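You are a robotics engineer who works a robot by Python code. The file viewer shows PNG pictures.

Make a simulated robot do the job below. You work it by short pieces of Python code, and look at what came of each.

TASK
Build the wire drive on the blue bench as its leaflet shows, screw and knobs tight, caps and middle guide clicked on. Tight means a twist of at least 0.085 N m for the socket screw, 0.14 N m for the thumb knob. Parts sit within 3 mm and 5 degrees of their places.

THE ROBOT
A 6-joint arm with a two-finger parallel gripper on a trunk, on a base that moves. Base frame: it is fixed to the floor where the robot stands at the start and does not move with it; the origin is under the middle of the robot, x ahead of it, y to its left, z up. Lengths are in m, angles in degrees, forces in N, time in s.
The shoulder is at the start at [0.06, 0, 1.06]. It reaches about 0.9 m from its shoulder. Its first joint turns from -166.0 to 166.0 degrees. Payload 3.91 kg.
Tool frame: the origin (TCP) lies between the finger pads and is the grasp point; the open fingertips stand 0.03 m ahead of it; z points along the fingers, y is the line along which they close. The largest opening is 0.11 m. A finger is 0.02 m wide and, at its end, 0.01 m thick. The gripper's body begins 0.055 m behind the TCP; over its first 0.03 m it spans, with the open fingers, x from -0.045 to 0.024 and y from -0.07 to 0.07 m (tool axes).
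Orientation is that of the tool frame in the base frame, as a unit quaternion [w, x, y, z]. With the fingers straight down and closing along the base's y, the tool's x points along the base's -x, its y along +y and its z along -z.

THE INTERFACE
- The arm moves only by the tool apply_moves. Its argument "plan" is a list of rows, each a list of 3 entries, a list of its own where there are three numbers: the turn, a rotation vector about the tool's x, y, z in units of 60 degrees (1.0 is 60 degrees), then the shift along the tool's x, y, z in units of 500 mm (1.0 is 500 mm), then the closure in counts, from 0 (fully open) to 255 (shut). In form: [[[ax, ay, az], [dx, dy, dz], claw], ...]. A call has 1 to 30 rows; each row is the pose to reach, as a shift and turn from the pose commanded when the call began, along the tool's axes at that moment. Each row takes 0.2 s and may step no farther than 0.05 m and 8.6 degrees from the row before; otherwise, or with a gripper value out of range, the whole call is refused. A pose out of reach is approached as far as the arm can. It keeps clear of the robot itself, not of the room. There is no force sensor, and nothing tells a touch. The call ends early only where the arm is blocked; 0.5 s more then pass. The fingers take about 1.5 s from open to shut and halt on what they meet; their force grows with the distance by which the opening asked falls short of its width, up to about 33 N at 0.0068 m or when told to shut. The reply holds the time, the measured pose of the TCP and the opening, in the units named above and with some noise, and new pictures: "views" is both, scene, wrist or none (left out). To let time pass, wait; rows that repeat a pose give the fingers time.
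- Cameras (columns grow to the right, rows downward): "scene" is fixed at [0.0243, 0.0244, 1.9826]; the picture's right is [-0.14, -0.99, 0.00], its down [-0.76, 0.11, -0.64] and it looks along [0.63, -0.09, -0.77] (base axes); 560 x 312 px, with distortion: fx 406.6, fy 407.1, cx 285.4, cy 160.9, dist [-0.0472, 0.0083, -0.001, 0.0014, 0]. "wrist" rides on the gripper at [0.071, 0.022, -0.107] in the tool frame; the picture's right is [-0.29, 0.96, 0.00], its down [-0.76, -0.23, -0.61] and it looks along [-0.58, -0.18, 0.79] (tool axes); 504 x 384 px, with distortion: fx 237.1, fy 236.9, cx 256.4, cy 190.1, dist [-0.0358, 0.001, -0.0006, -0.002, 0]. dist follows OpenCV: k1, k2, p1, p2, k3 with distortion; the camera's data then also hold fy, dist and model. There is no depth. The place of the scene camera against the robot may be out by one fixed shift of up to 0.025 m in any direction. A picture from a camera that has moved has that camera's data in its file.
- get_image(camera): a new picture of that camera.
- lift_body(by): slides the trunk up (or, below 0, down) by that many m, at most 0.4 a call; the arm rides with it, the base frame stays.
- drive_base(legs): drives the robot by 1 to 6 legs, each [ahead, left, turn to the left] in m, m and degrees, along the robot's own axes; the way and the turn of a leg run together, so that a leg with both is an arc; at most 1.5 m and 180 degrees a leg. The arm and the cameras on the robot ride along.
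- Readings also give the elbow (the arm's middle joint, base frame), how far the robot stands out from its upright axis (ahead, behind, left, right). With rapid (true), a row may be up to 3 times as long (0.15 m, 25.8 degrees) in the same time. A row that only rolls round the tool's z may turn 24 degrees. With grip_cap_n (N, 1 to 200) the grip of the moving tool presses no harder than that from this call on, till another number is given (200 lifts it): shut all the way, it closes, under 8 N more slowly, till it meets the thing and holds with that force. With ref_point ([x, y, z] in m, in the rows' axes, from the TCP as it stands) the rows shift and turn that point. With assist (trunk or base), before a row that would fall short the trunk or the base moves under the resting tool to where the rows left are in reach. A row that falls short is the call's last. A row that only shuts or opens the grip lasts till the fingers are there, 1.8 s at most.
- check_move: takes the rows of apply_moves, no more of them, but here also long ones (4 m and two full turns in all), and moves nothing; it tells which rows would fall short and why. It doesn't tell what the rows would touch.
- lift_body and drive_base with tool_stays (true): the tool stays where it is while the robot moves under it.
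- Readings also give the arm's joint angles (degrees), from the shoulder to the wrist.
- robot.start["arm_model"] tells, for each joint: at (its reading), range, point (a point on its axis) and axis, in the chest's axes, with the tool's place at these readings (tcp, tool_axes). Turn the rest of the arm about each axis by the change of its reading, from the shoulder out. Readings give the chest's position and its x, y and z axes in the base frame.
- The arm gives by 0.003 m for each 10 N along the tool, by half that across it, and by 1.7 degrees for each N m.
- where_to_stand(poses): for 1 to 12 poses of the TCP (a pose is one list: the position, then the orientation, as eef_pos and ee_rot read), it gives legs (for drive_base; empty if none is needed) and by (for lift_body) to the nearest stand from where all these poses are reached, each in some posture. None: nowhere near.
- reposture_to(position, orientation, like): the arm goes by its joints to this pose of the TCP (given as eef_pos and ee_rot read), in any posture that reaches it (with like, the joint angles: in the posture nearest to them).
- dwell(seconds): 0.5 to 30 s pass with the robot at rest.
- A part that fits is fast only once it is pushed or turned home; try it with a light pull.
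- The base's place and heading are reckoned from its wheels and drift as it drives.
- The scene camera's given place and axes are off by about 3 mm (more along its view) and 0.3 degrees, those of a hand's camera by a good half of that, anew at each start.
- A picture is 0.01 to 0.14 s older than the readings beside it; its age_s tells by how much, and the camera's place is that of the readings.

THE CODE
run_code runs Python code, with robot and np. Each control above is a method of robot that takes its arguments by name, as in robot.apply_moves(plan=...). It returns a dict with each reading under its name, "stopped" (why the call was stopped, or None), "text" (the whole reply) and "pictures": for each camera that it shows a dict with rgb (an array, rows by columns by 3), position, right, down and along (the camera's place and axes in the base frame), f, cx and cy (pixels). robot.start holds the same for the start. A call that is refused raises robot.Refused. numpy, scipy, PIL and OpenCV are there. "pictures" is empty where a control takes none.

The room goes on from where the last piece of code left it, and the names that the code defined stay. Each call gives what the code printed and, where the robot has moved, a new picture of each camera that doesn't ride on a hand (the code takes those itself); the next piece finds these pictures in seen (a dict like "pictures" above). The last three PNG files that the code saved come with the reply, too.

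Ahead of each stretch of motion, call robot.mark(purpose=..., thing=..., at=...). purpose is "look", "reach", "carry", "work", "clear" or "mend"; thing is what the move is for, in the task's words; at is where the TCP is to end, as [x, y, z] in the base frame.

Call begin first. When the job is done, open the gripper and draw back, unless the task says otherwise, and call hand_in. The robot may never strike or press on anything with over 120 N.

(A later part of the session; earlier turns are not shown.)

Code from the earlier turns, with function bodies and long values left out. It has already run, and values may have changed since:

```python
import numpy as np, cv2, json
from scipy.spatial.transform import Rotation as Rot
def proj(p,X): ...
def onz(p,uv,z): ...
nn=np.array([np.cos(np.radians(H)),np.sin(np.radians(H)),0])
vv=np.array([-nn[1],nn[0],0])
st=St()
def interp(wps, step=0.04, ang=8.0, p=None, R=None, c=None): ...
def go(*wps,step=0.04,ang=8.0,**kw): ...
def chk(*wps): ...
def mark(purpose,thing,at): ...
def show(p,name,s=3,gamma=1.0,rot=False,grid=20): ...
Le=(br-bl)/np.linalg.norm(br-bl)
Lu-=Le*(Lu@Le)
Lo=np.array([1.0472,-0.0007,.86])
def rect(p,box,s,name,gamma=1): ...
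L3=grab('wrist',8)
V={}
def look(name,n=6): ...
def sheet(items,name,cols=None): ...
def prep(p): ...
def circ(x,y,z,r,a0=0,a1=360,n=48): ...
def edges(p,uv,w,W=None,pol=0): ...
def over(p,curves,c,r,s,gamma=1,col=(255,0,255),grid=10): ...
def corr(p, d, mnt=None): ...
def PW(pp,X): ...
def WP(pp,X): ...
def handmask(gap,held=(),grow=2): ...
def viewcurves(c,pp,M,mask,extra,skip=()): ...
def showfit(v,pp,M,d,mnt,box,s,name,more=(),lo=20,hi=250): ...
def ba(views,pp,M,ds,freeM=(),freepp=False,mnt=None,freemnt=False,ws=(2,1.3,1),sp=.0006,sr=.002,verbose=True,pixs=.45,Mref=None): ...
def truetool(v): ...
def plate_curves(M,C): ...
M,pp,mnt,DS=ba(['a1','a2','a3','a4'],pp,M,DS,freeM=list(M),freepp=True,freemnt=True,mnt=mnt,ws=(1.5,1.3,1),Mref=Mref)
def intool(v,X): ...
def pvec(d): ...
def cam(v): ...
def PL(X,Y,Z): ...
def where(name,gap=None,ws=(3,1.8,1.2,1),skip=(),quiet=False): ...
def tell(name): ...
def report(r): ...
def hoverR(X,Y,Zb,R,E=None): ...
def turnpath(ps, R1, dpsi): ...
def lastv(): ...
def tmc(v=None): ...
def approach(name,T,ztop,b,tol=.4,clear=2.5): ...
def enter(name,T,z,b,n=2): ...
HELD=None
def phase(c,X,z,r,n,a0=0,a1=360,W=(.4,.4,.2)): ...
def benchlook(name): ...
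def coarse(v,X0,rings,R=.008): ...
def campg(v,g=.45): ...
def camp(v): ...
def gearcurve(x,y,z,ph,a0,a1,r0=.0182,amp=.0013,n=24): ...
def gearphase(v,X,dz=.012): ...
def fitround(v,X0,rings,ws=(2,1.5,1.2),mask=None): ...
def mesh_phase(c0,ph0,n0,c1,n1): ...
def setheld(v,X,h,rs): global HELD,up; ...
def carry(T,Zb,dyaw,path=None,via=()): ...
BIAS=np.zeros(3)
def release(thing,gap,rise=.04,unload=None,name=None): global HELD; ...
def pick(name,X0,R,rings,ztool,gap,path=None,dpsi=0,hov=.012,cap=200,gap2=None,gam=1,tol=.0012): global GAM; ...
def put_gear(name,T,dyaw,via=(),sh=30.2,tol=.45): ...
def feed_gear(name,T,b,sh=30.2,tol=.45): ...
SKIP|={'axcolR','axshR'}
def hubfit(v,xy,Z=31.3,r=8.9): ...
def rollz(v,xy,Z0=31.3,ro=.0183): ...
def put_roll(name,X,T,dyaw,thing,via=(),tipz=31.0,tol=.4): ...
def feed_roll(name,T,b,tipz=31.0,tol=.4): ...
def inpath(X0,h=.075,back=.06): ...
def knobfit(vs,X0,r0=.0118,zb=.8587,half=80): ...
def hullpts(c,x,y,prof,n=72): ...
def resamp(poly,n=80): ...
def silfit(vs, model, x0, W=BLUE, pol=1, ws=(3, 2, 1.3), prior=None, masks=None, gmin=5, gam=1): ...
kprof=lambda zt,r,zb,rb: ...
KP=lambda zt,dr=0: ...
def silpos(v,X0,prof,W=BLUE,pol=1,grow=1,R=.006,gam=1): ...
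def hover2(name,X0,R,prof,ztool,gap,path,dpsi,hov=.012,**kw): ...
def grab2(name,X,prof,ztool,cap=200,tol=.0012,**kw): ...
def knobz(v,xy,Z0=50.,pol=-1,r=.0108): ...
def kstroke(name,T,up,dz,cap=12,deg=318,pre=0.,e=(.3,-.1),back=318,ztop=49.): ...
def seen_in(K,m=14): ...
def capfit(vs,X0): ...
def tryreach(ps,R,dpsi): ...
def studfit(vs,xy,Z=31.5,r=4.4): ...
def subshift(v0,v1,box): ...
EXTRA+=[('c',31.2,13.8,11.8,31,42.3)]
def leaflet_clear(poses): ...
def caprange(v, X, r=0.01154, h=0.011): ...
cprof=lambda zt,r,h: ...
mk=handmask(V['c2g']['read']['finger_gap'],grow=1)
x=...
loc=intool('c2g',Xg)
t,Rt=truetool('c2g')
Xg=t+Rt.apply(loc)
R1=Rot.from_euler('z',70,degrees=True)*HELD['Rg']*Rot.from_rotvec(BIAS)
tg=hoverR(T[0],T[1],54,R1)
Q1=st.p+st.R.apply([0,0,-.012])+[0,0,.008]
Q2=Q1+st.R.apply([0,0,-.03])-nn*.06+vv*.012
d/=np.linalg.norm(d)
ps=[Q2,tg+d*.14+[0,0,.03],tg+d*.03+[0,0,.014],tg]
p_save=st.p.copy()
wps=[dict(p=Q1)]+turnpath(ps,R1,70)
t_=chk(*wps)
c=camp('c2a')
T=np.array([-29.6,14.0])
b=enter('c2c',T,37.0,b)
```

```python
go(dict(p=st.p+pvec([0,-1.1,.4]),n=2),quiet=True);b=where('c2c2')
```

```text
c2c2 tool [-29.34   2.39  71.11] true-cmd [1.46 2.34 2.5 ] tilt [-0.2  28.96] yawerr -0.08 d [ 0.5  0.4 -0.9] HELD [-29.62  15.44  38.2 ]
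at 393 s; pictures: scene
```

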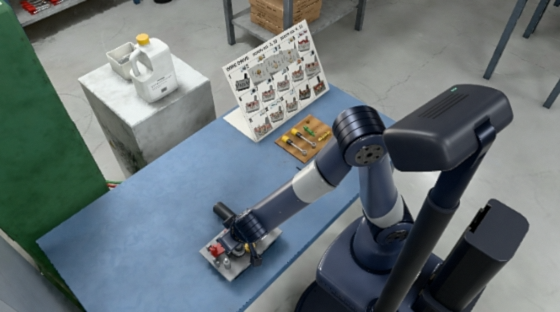

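```python
go(dict(p=st.p+pvec([0,-.6,-1.4]),n=2),quiet=True);b=where('c2c3')
sheet([over(cam(v),[],(257,145),40,7,.8,grid=0) for v in ['c2c',lastv()]],'a.png')
```

```text
c2c3 tool [-29.49   0.11  70.57] true-cmd [1.31 0.65 3.36] tilt [-0.18 28.98] yawerr 0.12 d [-0.4 -0.7 -0.1] HELD [-29.73  13.17  37.66]
at 394 s; pictures: scene, a.png
```

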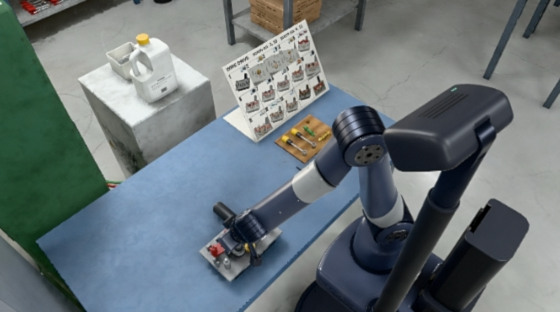

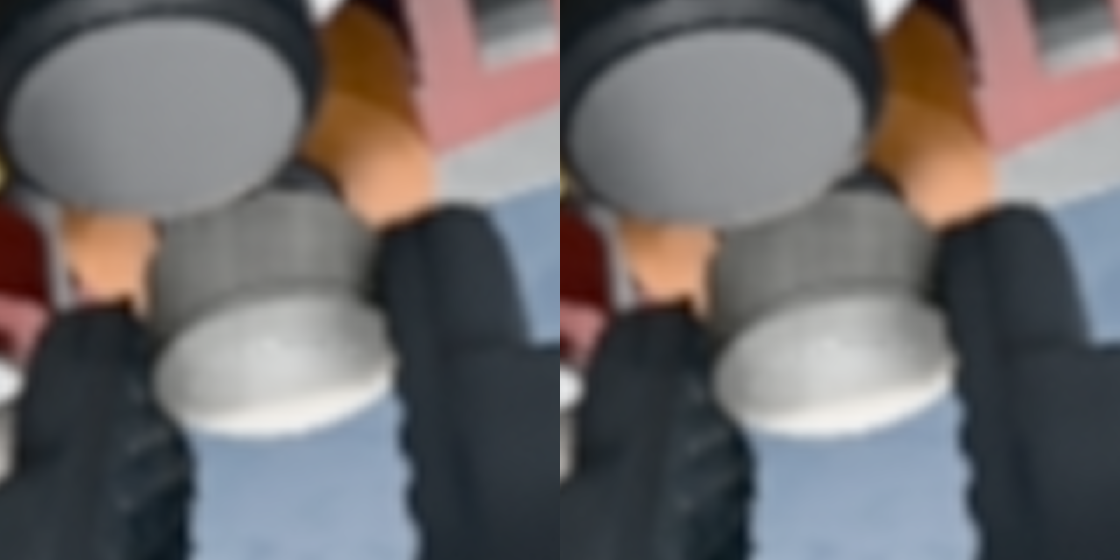

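```python
for v in ['c2a','c2b','c2b_0','c2b_1','c2b_2','c2c','c2c2','c2c3']:
    r=V[v]['read'];print(v,np.round(proj(camp(v),PL(-29.9,-23.5,48.6)),1),'cmd',np.round(WP(pp,V[v]['cmd'][0]),2),'eef',np.round(WP(pp,np.array(r['eef_pos'])),2),np.round(np.degrees(DS[v][3:]),2))
a=showfit('c2c2',pp,M,DS['c2c2'],mnt,(20,0,380,190),4,None);b_=showfit('c2c3',pp,M,DS['c2c3'],mnt,(20,0,380,190),4,None)
sheet([a,b_],'a.png',cols=1)
```

```text
c2a [237.1  99.6] cmd [-30.75   0.45  85.77] eef [-30.05   0.32  87.25] [-0.05  0.14  0.07]
c2b [238.2 116.5] cmd [-30.92   1.39  74.12] eef [-30.08   1.25  75.25] [0.03 0.09 0.01]
c2b_0 [238.8 114.5] cmd [-30.65   2.61  73.36] eef [-30.84   1.73  74.75] [0.01 0.08 0.02]
c2b_1 [236.7 116.2] cmd [-31.01   2.48  72.95] eef [-30.2    2.37  74.45] [-0.06  0.13  0.02]
c2b_2 [237.9 113.3] cmd [-30.51   2.18  73.1 ] eef [-30.28   1.79  73.95] [0.15 0.07 0.04]
c2c [237.4 118.9] cmd [-30.8    1.16  68.21] eef [-30.72   1.25  69.95] [ 0.23  0.17 -0.1 ]
c2c2 [237.9 120. ] cmd [-30.8    0.06  68.61] eef [-30.59   0.76  69.75] [ 0.23  0.16 -0.09]
c2c3 [239.4 123.6] cmd [-30.8   -0.54  67.21] eef [-31.54   1.02  69.45] [-0.03  0.16  0.03]
at 394 s; pictures: a.png
```

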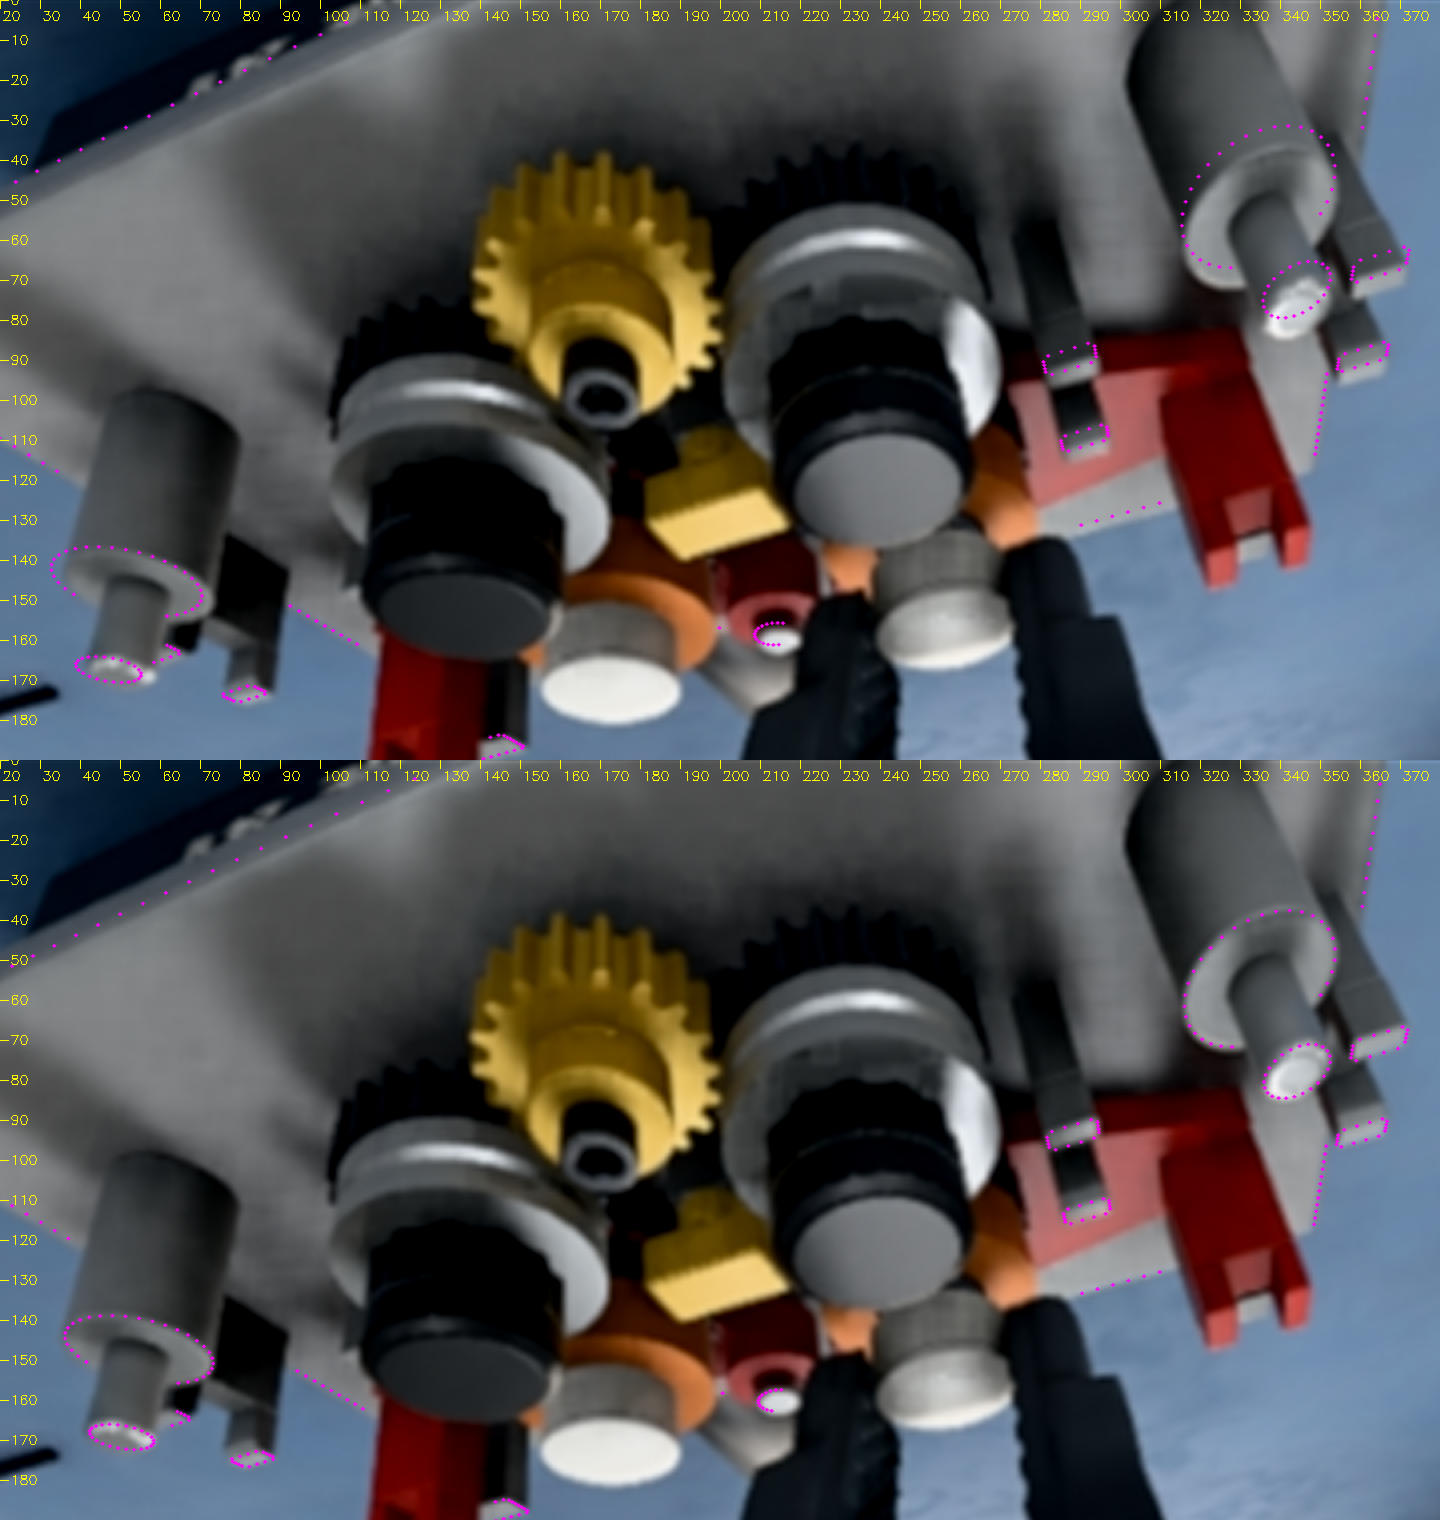

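```python
def fitscore(v,d):
    p=V[v];c=corr(p,d,mnt);prep(p);c['pre']=p['pre'];C=WP(pp,c['position']);vis=viewcurves(c,pp,M,p['mask'],p.get('extra',()),p.get('skip',()));cur=plate_curves(M,C);s=0
    for k,ok in vis.items():
        X_,o=cur[k];uv=np.clip(np.nan_to_num(proj(c,PW(pp,X_))),-2000,2000);e,n,g=edges(c,uv,1.2,o['W'],-o['pol'])
        s+=(np.where((g>5)&ok,np.minimum(g/25,1),0)*np.exp(-(((uv-e)*n).sum(1)/.5)**2)).sum()
    return s
def refit(v):
    p=V[v];c=cam(v);best=None
    for a,b_ in ((0,0),(0,1.3),(0,-1.3),(1.3,0),(-1.3,0)):
        d0=np.r_[(np.array(c['right'])*a+np.array(c['down'])*b_)*1e-3,0,0,0]
        try: d=ba([v],pp,M,{v:d0},mnt=mnt,ws=(2.6,1.8,1.2,1),sp=.001,verbose=False)[3][v]
        except Exception: continue
        s=fitscore(v,d)
        if best is None or s>best[0]: best=(s,d)
    DS[v]=best[1];return best[0]
def where(name,gap=None,skip=(),quiet=False):
    p=look(name);gap=st.last['finger_gap'] if gap is None else gap
    p['mask']=handmask(gap,HELD['mask'] if HELD else ());p['extra']=list(EXTRA);p['skip']=set(SKIP)|set(skip)
    s=refit(name);print('[%d]'%s,end=' ');return tell(name)
for v in ['c2a','c2b','c2b_0','c2b_1','c2b_2','c2c','c2c2','c2c3']: print('[%d->%d]'%(fitscore(v,DS[v]),refit(v)),end=' ');b=tell(v)
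```

```text
[139->141] c2a tool [-28.91  -0.44  86.95] true-cmd [ 1.83 -0.88  1.17] tilt [-0.17 28.69] yawerr 0.11 d [-0.6 -1.6 -1. ] HELD [-29.15  12.43  53.96]
[132->135] c2b tool [-29.7   -0.54  75.79] true-cmd [ 1.23 -1.93  1.67] tilt [-0.19 28.6 ] yawerr 0.14 d [-1.1 -1.1 -0.4] HELD [-29.94  12.26  42.78]
[130->130] c2b_0 tool [-28.9    1.35  75.19] true-cmd [ 1.75 -1.26  1.84] tilt [-0.15 28.62] yawerr 0.13 d [-0.7 -1.3  0.1] HELD [-29.12  14.17  42.19]
[133->133] c2b_1 tool [-30.06   1.53  74.37] true-cmd [ 0.95 -0.96  1.43] tilt [-0.12 28.68] yawerr 0.10 d [-0.5 -1.4  0.5] HELD [-30.26  14.39  41.38]
[51->128] c2b_2 tool [-28.97   0.86  74.89] true-cmd [ 1.54 -1.32  1.79] tilt [-0.15 28.69] yawerr 0.12 d [-0.8 -1.  -0.8] HELD [-29.2   13.73  41.9 ]
[52->125] c2c tool [-29.53   0.64  71.1 ] true-cmd [ 1.27 -0.51  2.88] tilt [-0.07 28.87] yawerr 0.12 d [-1.2 -0.9 -0.8] HELD [-29.7   13.63  38.16]
[51->125] c2c2 tool [-29.46   0.18  70.85] true-cmd [1.35 0.12 2.24] tilt [-0.11 28.84] yawerr 0.13 d [-1.1 -1.  -0.9] HELD [-29.65  13.14  37.9 ]
[129->129] c2c3 tool [-29.49   0.11  70.57] true-cmd [1.31 0.65 3.36] tilt [-0.18 28.98] yawerr 0.12 d [-0.4 -0.7 -0.1] HELD [-29.73  13.17  37.66]
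at 394 s; pictures: none, as the robot has not moved
```

```python
go(dict(p=st.p+pvec([0,2.4,0]),n=2),quiet=True);b=where('c2c4')
```

```text
[122] c2c4 tool [-29.48   1.21  68.08] true-cmd [ 1.33 -0.65  0.87] tilt [-0.15 28.67] yawerr 0.18 d [-1.2 -1.6  0.5] HELD [-29.69  14.06  35.09]
at 394 s; pictures: scene
```

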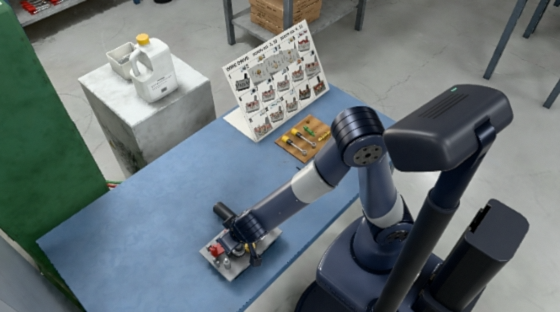

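```python
mark('work','white cap',st.p-[0,0,.004])
go(dict(p=st.p+pvec([0,.7,-6.6]),n=3),quiet=True);b=where('c2e')
if b[2]<32.2:
    go(dict(p=st.p+pvec([0,.8,-3.2]),n=2),quiet=True);b=where('c2f')
sheet([over(cam(v),[],(257,145),40,7,.8,grid=0) for v in ['c2c4',lastv()]],'a.png')
```

```text
[119] c2e tool [-29.22   1.31  64.05] true-cmd [ 1.59 -1.25  3.44] tilt [-0.08 28.83] yawerr 0.10 d [-0.2 -0.6 -1.2] HELD [-29.39  14.27  31.1 ]
[120] c2f tool [-29.24   1.29  63.95] true-cmd [ 1.57 -2.07  6.54] tilt [-0.1  28.91] yawerr 0.11 d [-1.2 -1.3  0.2] HELD [-29.43  14.3   31.02]
at 396 s; pictures: scene, a.png
```

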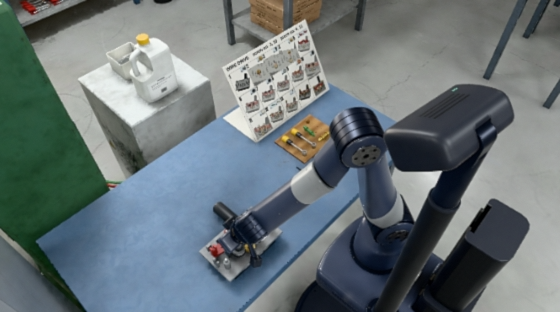

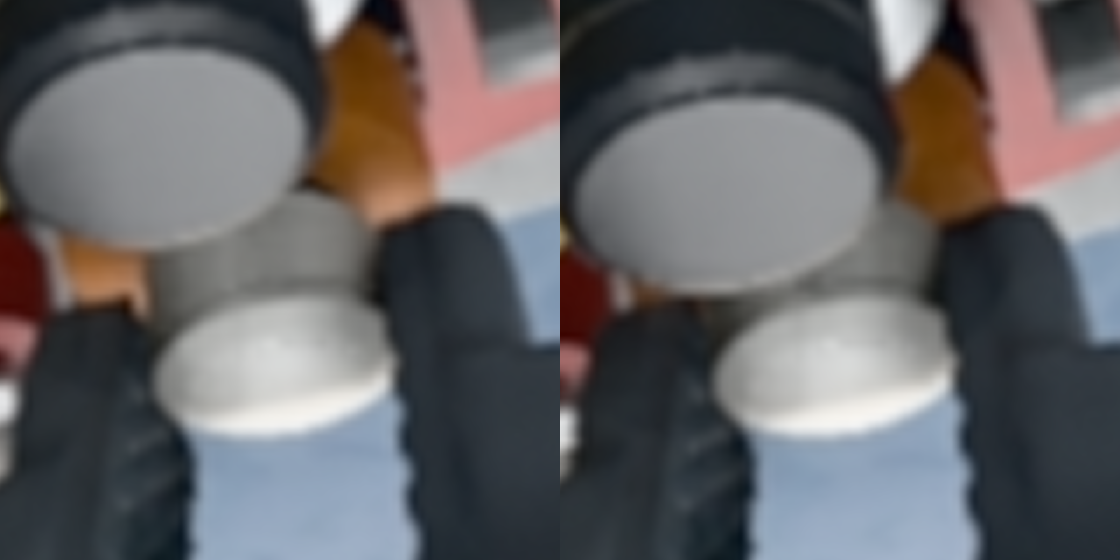

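```python
go(dict(p=st.p+pvec([0,-1.2,7.4]),n=4),quiet=True);b=where('c2p')
d=dict(V['c2f']);d['rgb']=128+3*(V['c2p']['rgb']-V['c2f']['rgb'])
sheet([over(V['c2p'],[],(280,125),(85,60),5,1,grid=10),over(d,[],(280,125),(85,60),5,1,grid=10)],'a.png')
for n,(X_,bx) in dict(fork=((-82,27,42),(312,125,350,158)),roll=((-42,5,25),(263,108,283,135)),cradle=((-57.6,3,29.5),(284,115,304,128))).items():
    P=PL(*X_);print(n,np.round(proj(camp('c2f'),P)),'fixed would be',np.round(proj(camp('c2p'),P)-proj(camp('c2f'),P),1),'seen',subshift('c2f','c2p',bx))
```

```text
[125] c2p tool [-29.39   1.55  65.7 ] true-cmd [ 1.41 -0.6   0.89] tilt [-0.07 28.64] yawerr 0.13 d [-1.1 -0.7 -0.5] HELD [-29.56  14.39  32.7 ]
fork [339. 147.] fixed would be [-0.9 -2. ] seen [-0.1 -0.4]
roll [269. 123.] fixed would be [-0.7 -2.1] seen [-0.7 -2.1]
cradle [294. 120.] fixed would be [-0.8 -2.2] seen [-0.8 -2.2]
at 397 s; pictures: scene, a.png
```

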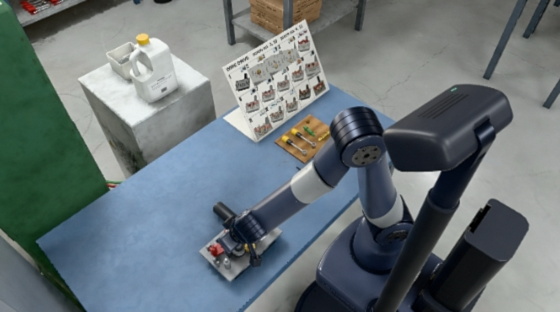

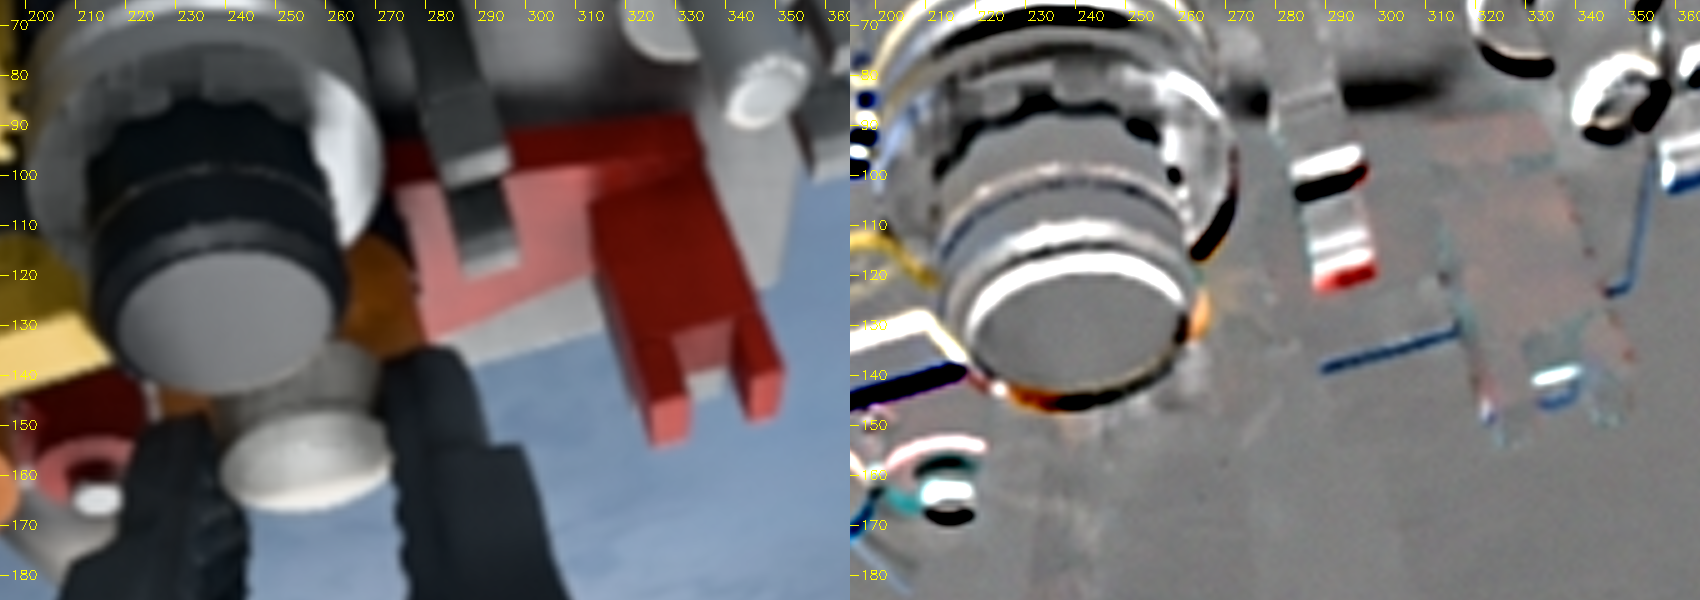

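```python
go(dict(p=st.p+pvec([0,.1,-2.7])),quiet=True);where('c2q')
release('white cap',.031,rise=.04,unload=0,name='c2r')
EXTRA+=[('c',-29.5,14.1,11.8,31,42.3)]
TC=np.array([1.04,-.20,.88])
print(seen_in(TC,40))
show(V['s1'],'a.png',3);show(V['c2r'],'b.png',3)
```

```text
[118] c2q tool [-29.52   1.48  64.08] true-cmd [ 1.28 -0.78  1.96] tilt [ 0.   28.85] yawerr 0.03 d [-0.6 -1.8  0.3] HELD [-29.65  14.45  31.13]
[157] c2r tool [-30.66   1.03 104.3 ] true-cmd [ 0.14 -1.23  2.19] tilt [-0.11 28.75] yawerr 0.10 d [-0.5 -1.  -0.3]
[(0.209, 's2', True), (0.225, 's1', True), (0.322, 'r1', True), (0.406, 'c2h', True)]
at 399 s; pictures: scene, a.png, b.png
```

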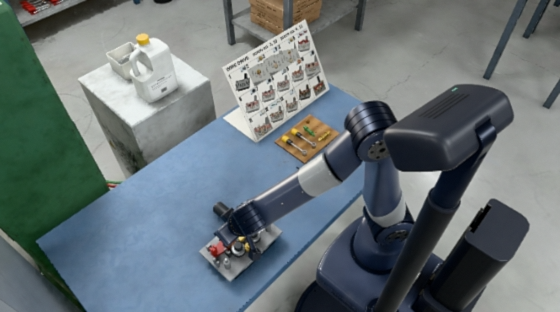

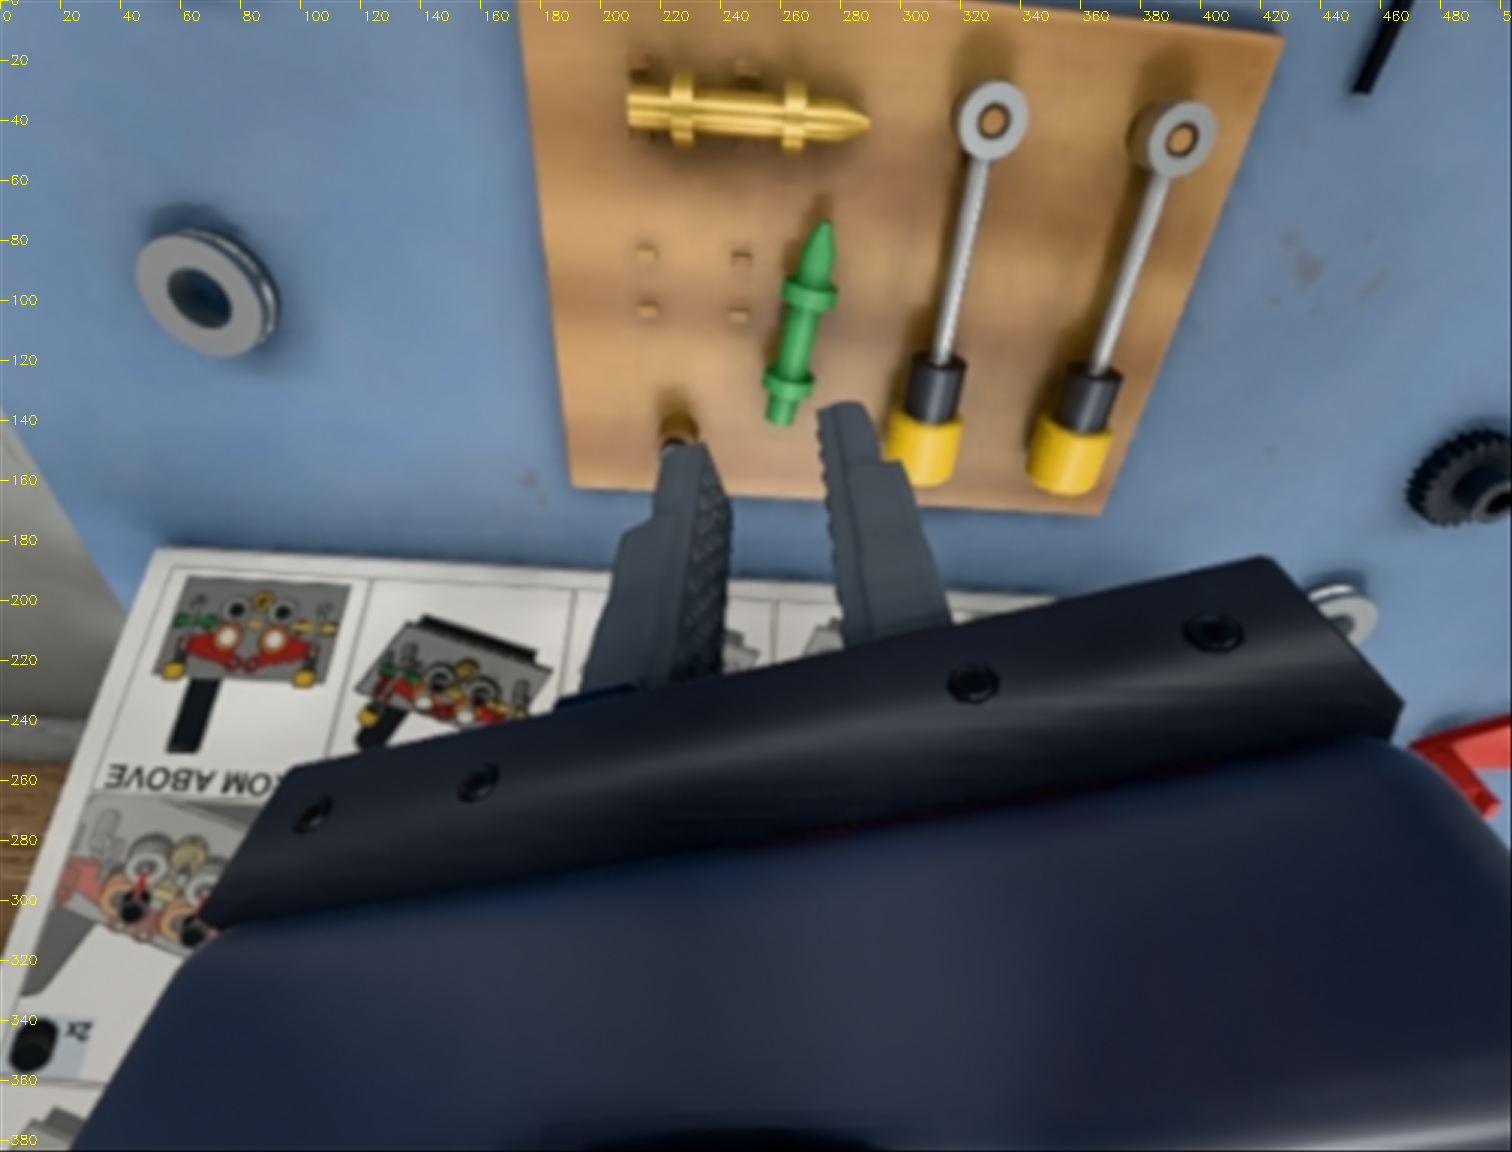

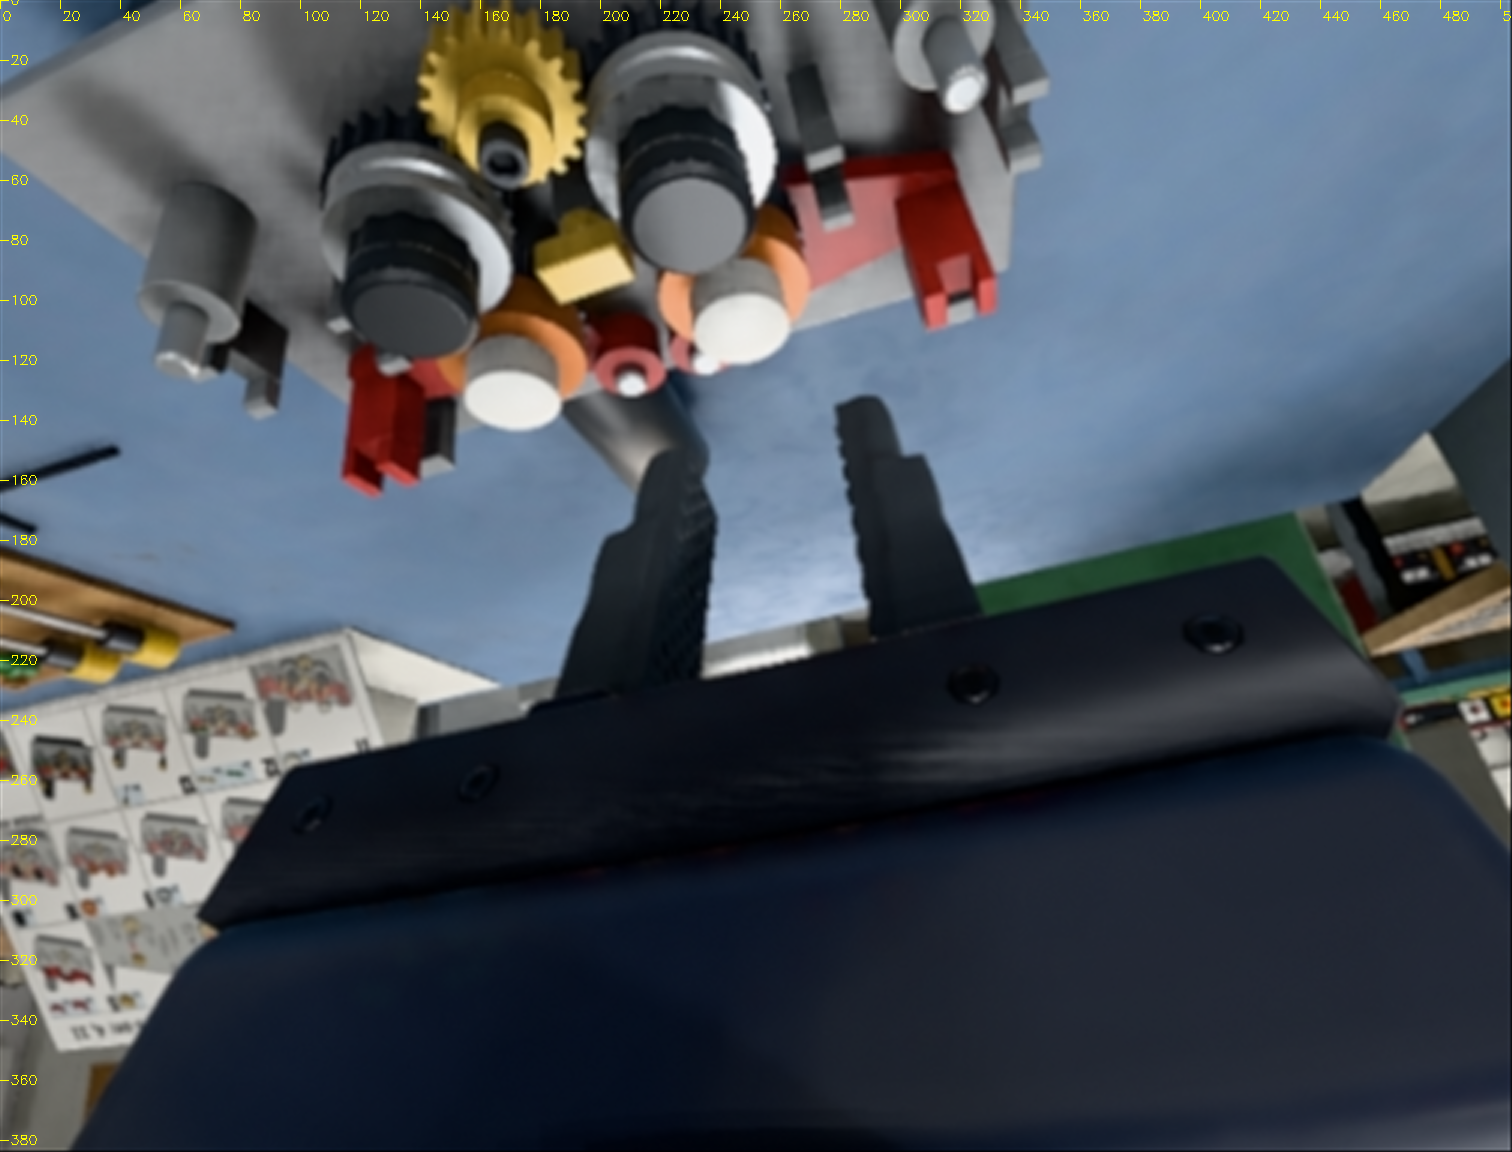

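```python
c=camp('s1');BR0=onz(c,(245,38),.877);GR0=onz(c,(266,112),.877);print(BR0,GR0)
print(seen_in(BR0,25));print(seen_in(GR0,25))
a=rect(L3,(.335,0,.425,.075),9,None);print(a.shape)
b_=rect(L3,(.0,0,.335,.075),5,None)
sheet([a],'a.png');sheet([b_],'b.png')
LV=[]
for v in V:
    if V[v]['rgb'].shape[1]!=504 or 'read' not in V[v]: continue
    c=camp(v) if v in DS else cam(v);K=Lo+.38*Le+.035*Lu;u=proj(c,K);d=K-c['position']
    if d@c['along']>.5*np.linalg.norm(d) and 20<u[0]<484 and 20<u[1]<364 and handmask(V[v]['read']['finger_gap'])[int(u[1]),int(u[0])]==0: LV.append((round(np.linalg.norm(d),3),v))
print(sorted(LV))
```

```text
[ 1.0309 -0.2607  0.877 ] [ 1.0625 -0.2085  0.877 ]
[(0.213, 's3', True), (0.217, 's1', True), (0.239, 's6', False), (0.288, 'r1', True), (0.293, 'm1', True), (0.458, 'c2d', True), (0.466, 'c2h', True)]
[(0.206, 's2', True), (0.229, 's1', True), (0.329, 'r1', True), (0.409, 'c2d', True), (0.41, 'c2g', True), (0.417, 'c2h', True), (0.591, 'c1r', True), (0.627, 'a5', True), (0.629, 'a4', True), (0.638, 'a9', True)]
(675, 810, 3)
[(np.float64(0.181), 'f2h'), (np.float64(0.281), 's2'), (np.float64(0.346), 's1')]
at 399 s; pictures: a.png, b.png
```

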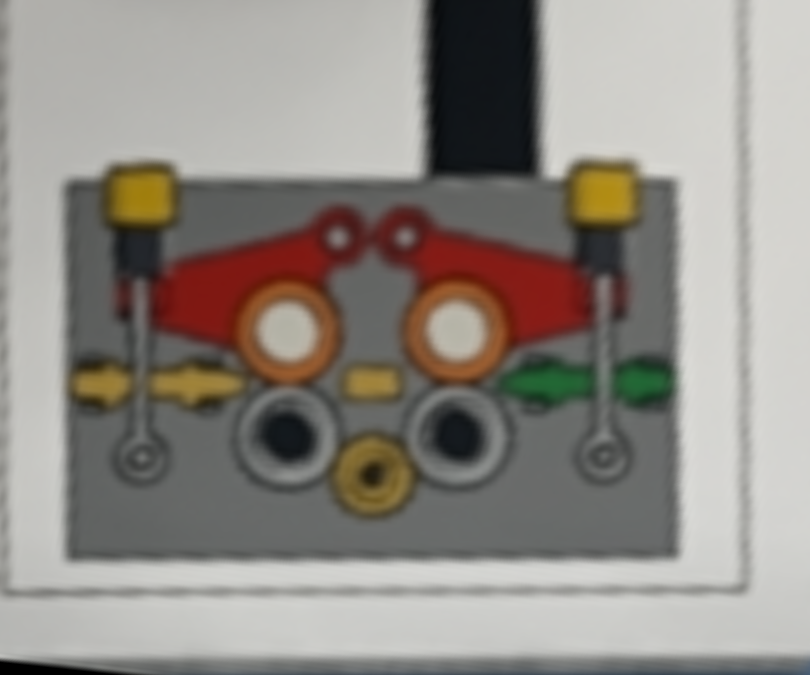

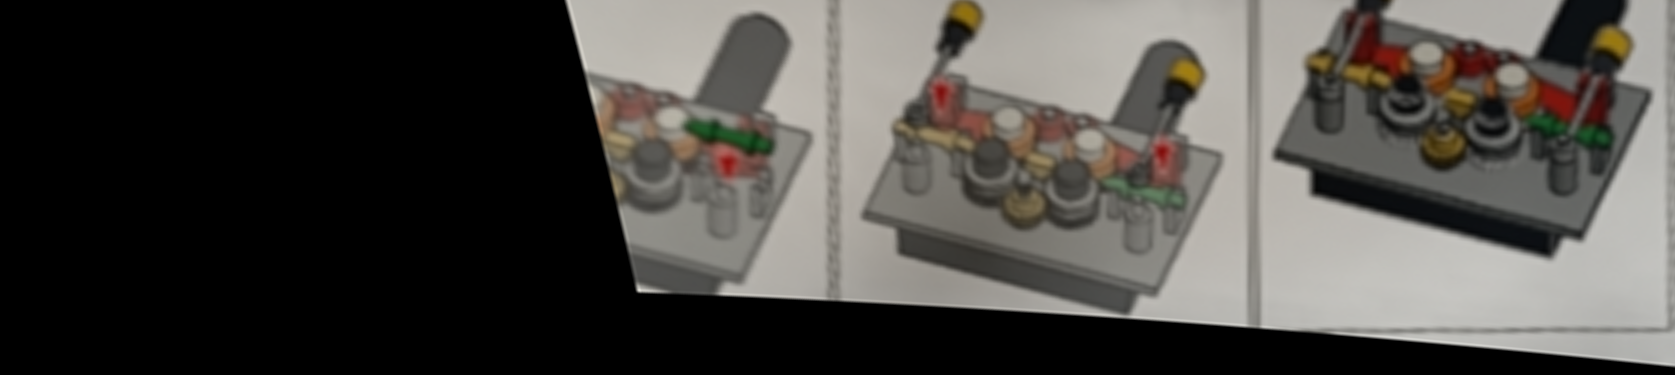

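```python
sheet([over(cam(v),[],proj(camp(v),BR0),(54,40),7,1) for v in ['s1','s3','m1','r1']],'a.png',cols=2)
sheet([over(cam(v),[],proj(camp(v),GR0),(40,54),7,1) for v in ['s1','s2','r1']],'b.png',cols=3)
show(V['f2h'],'c.png',3)
```

```text
at 399 s; pictures: a.png, b.png, c.png
```

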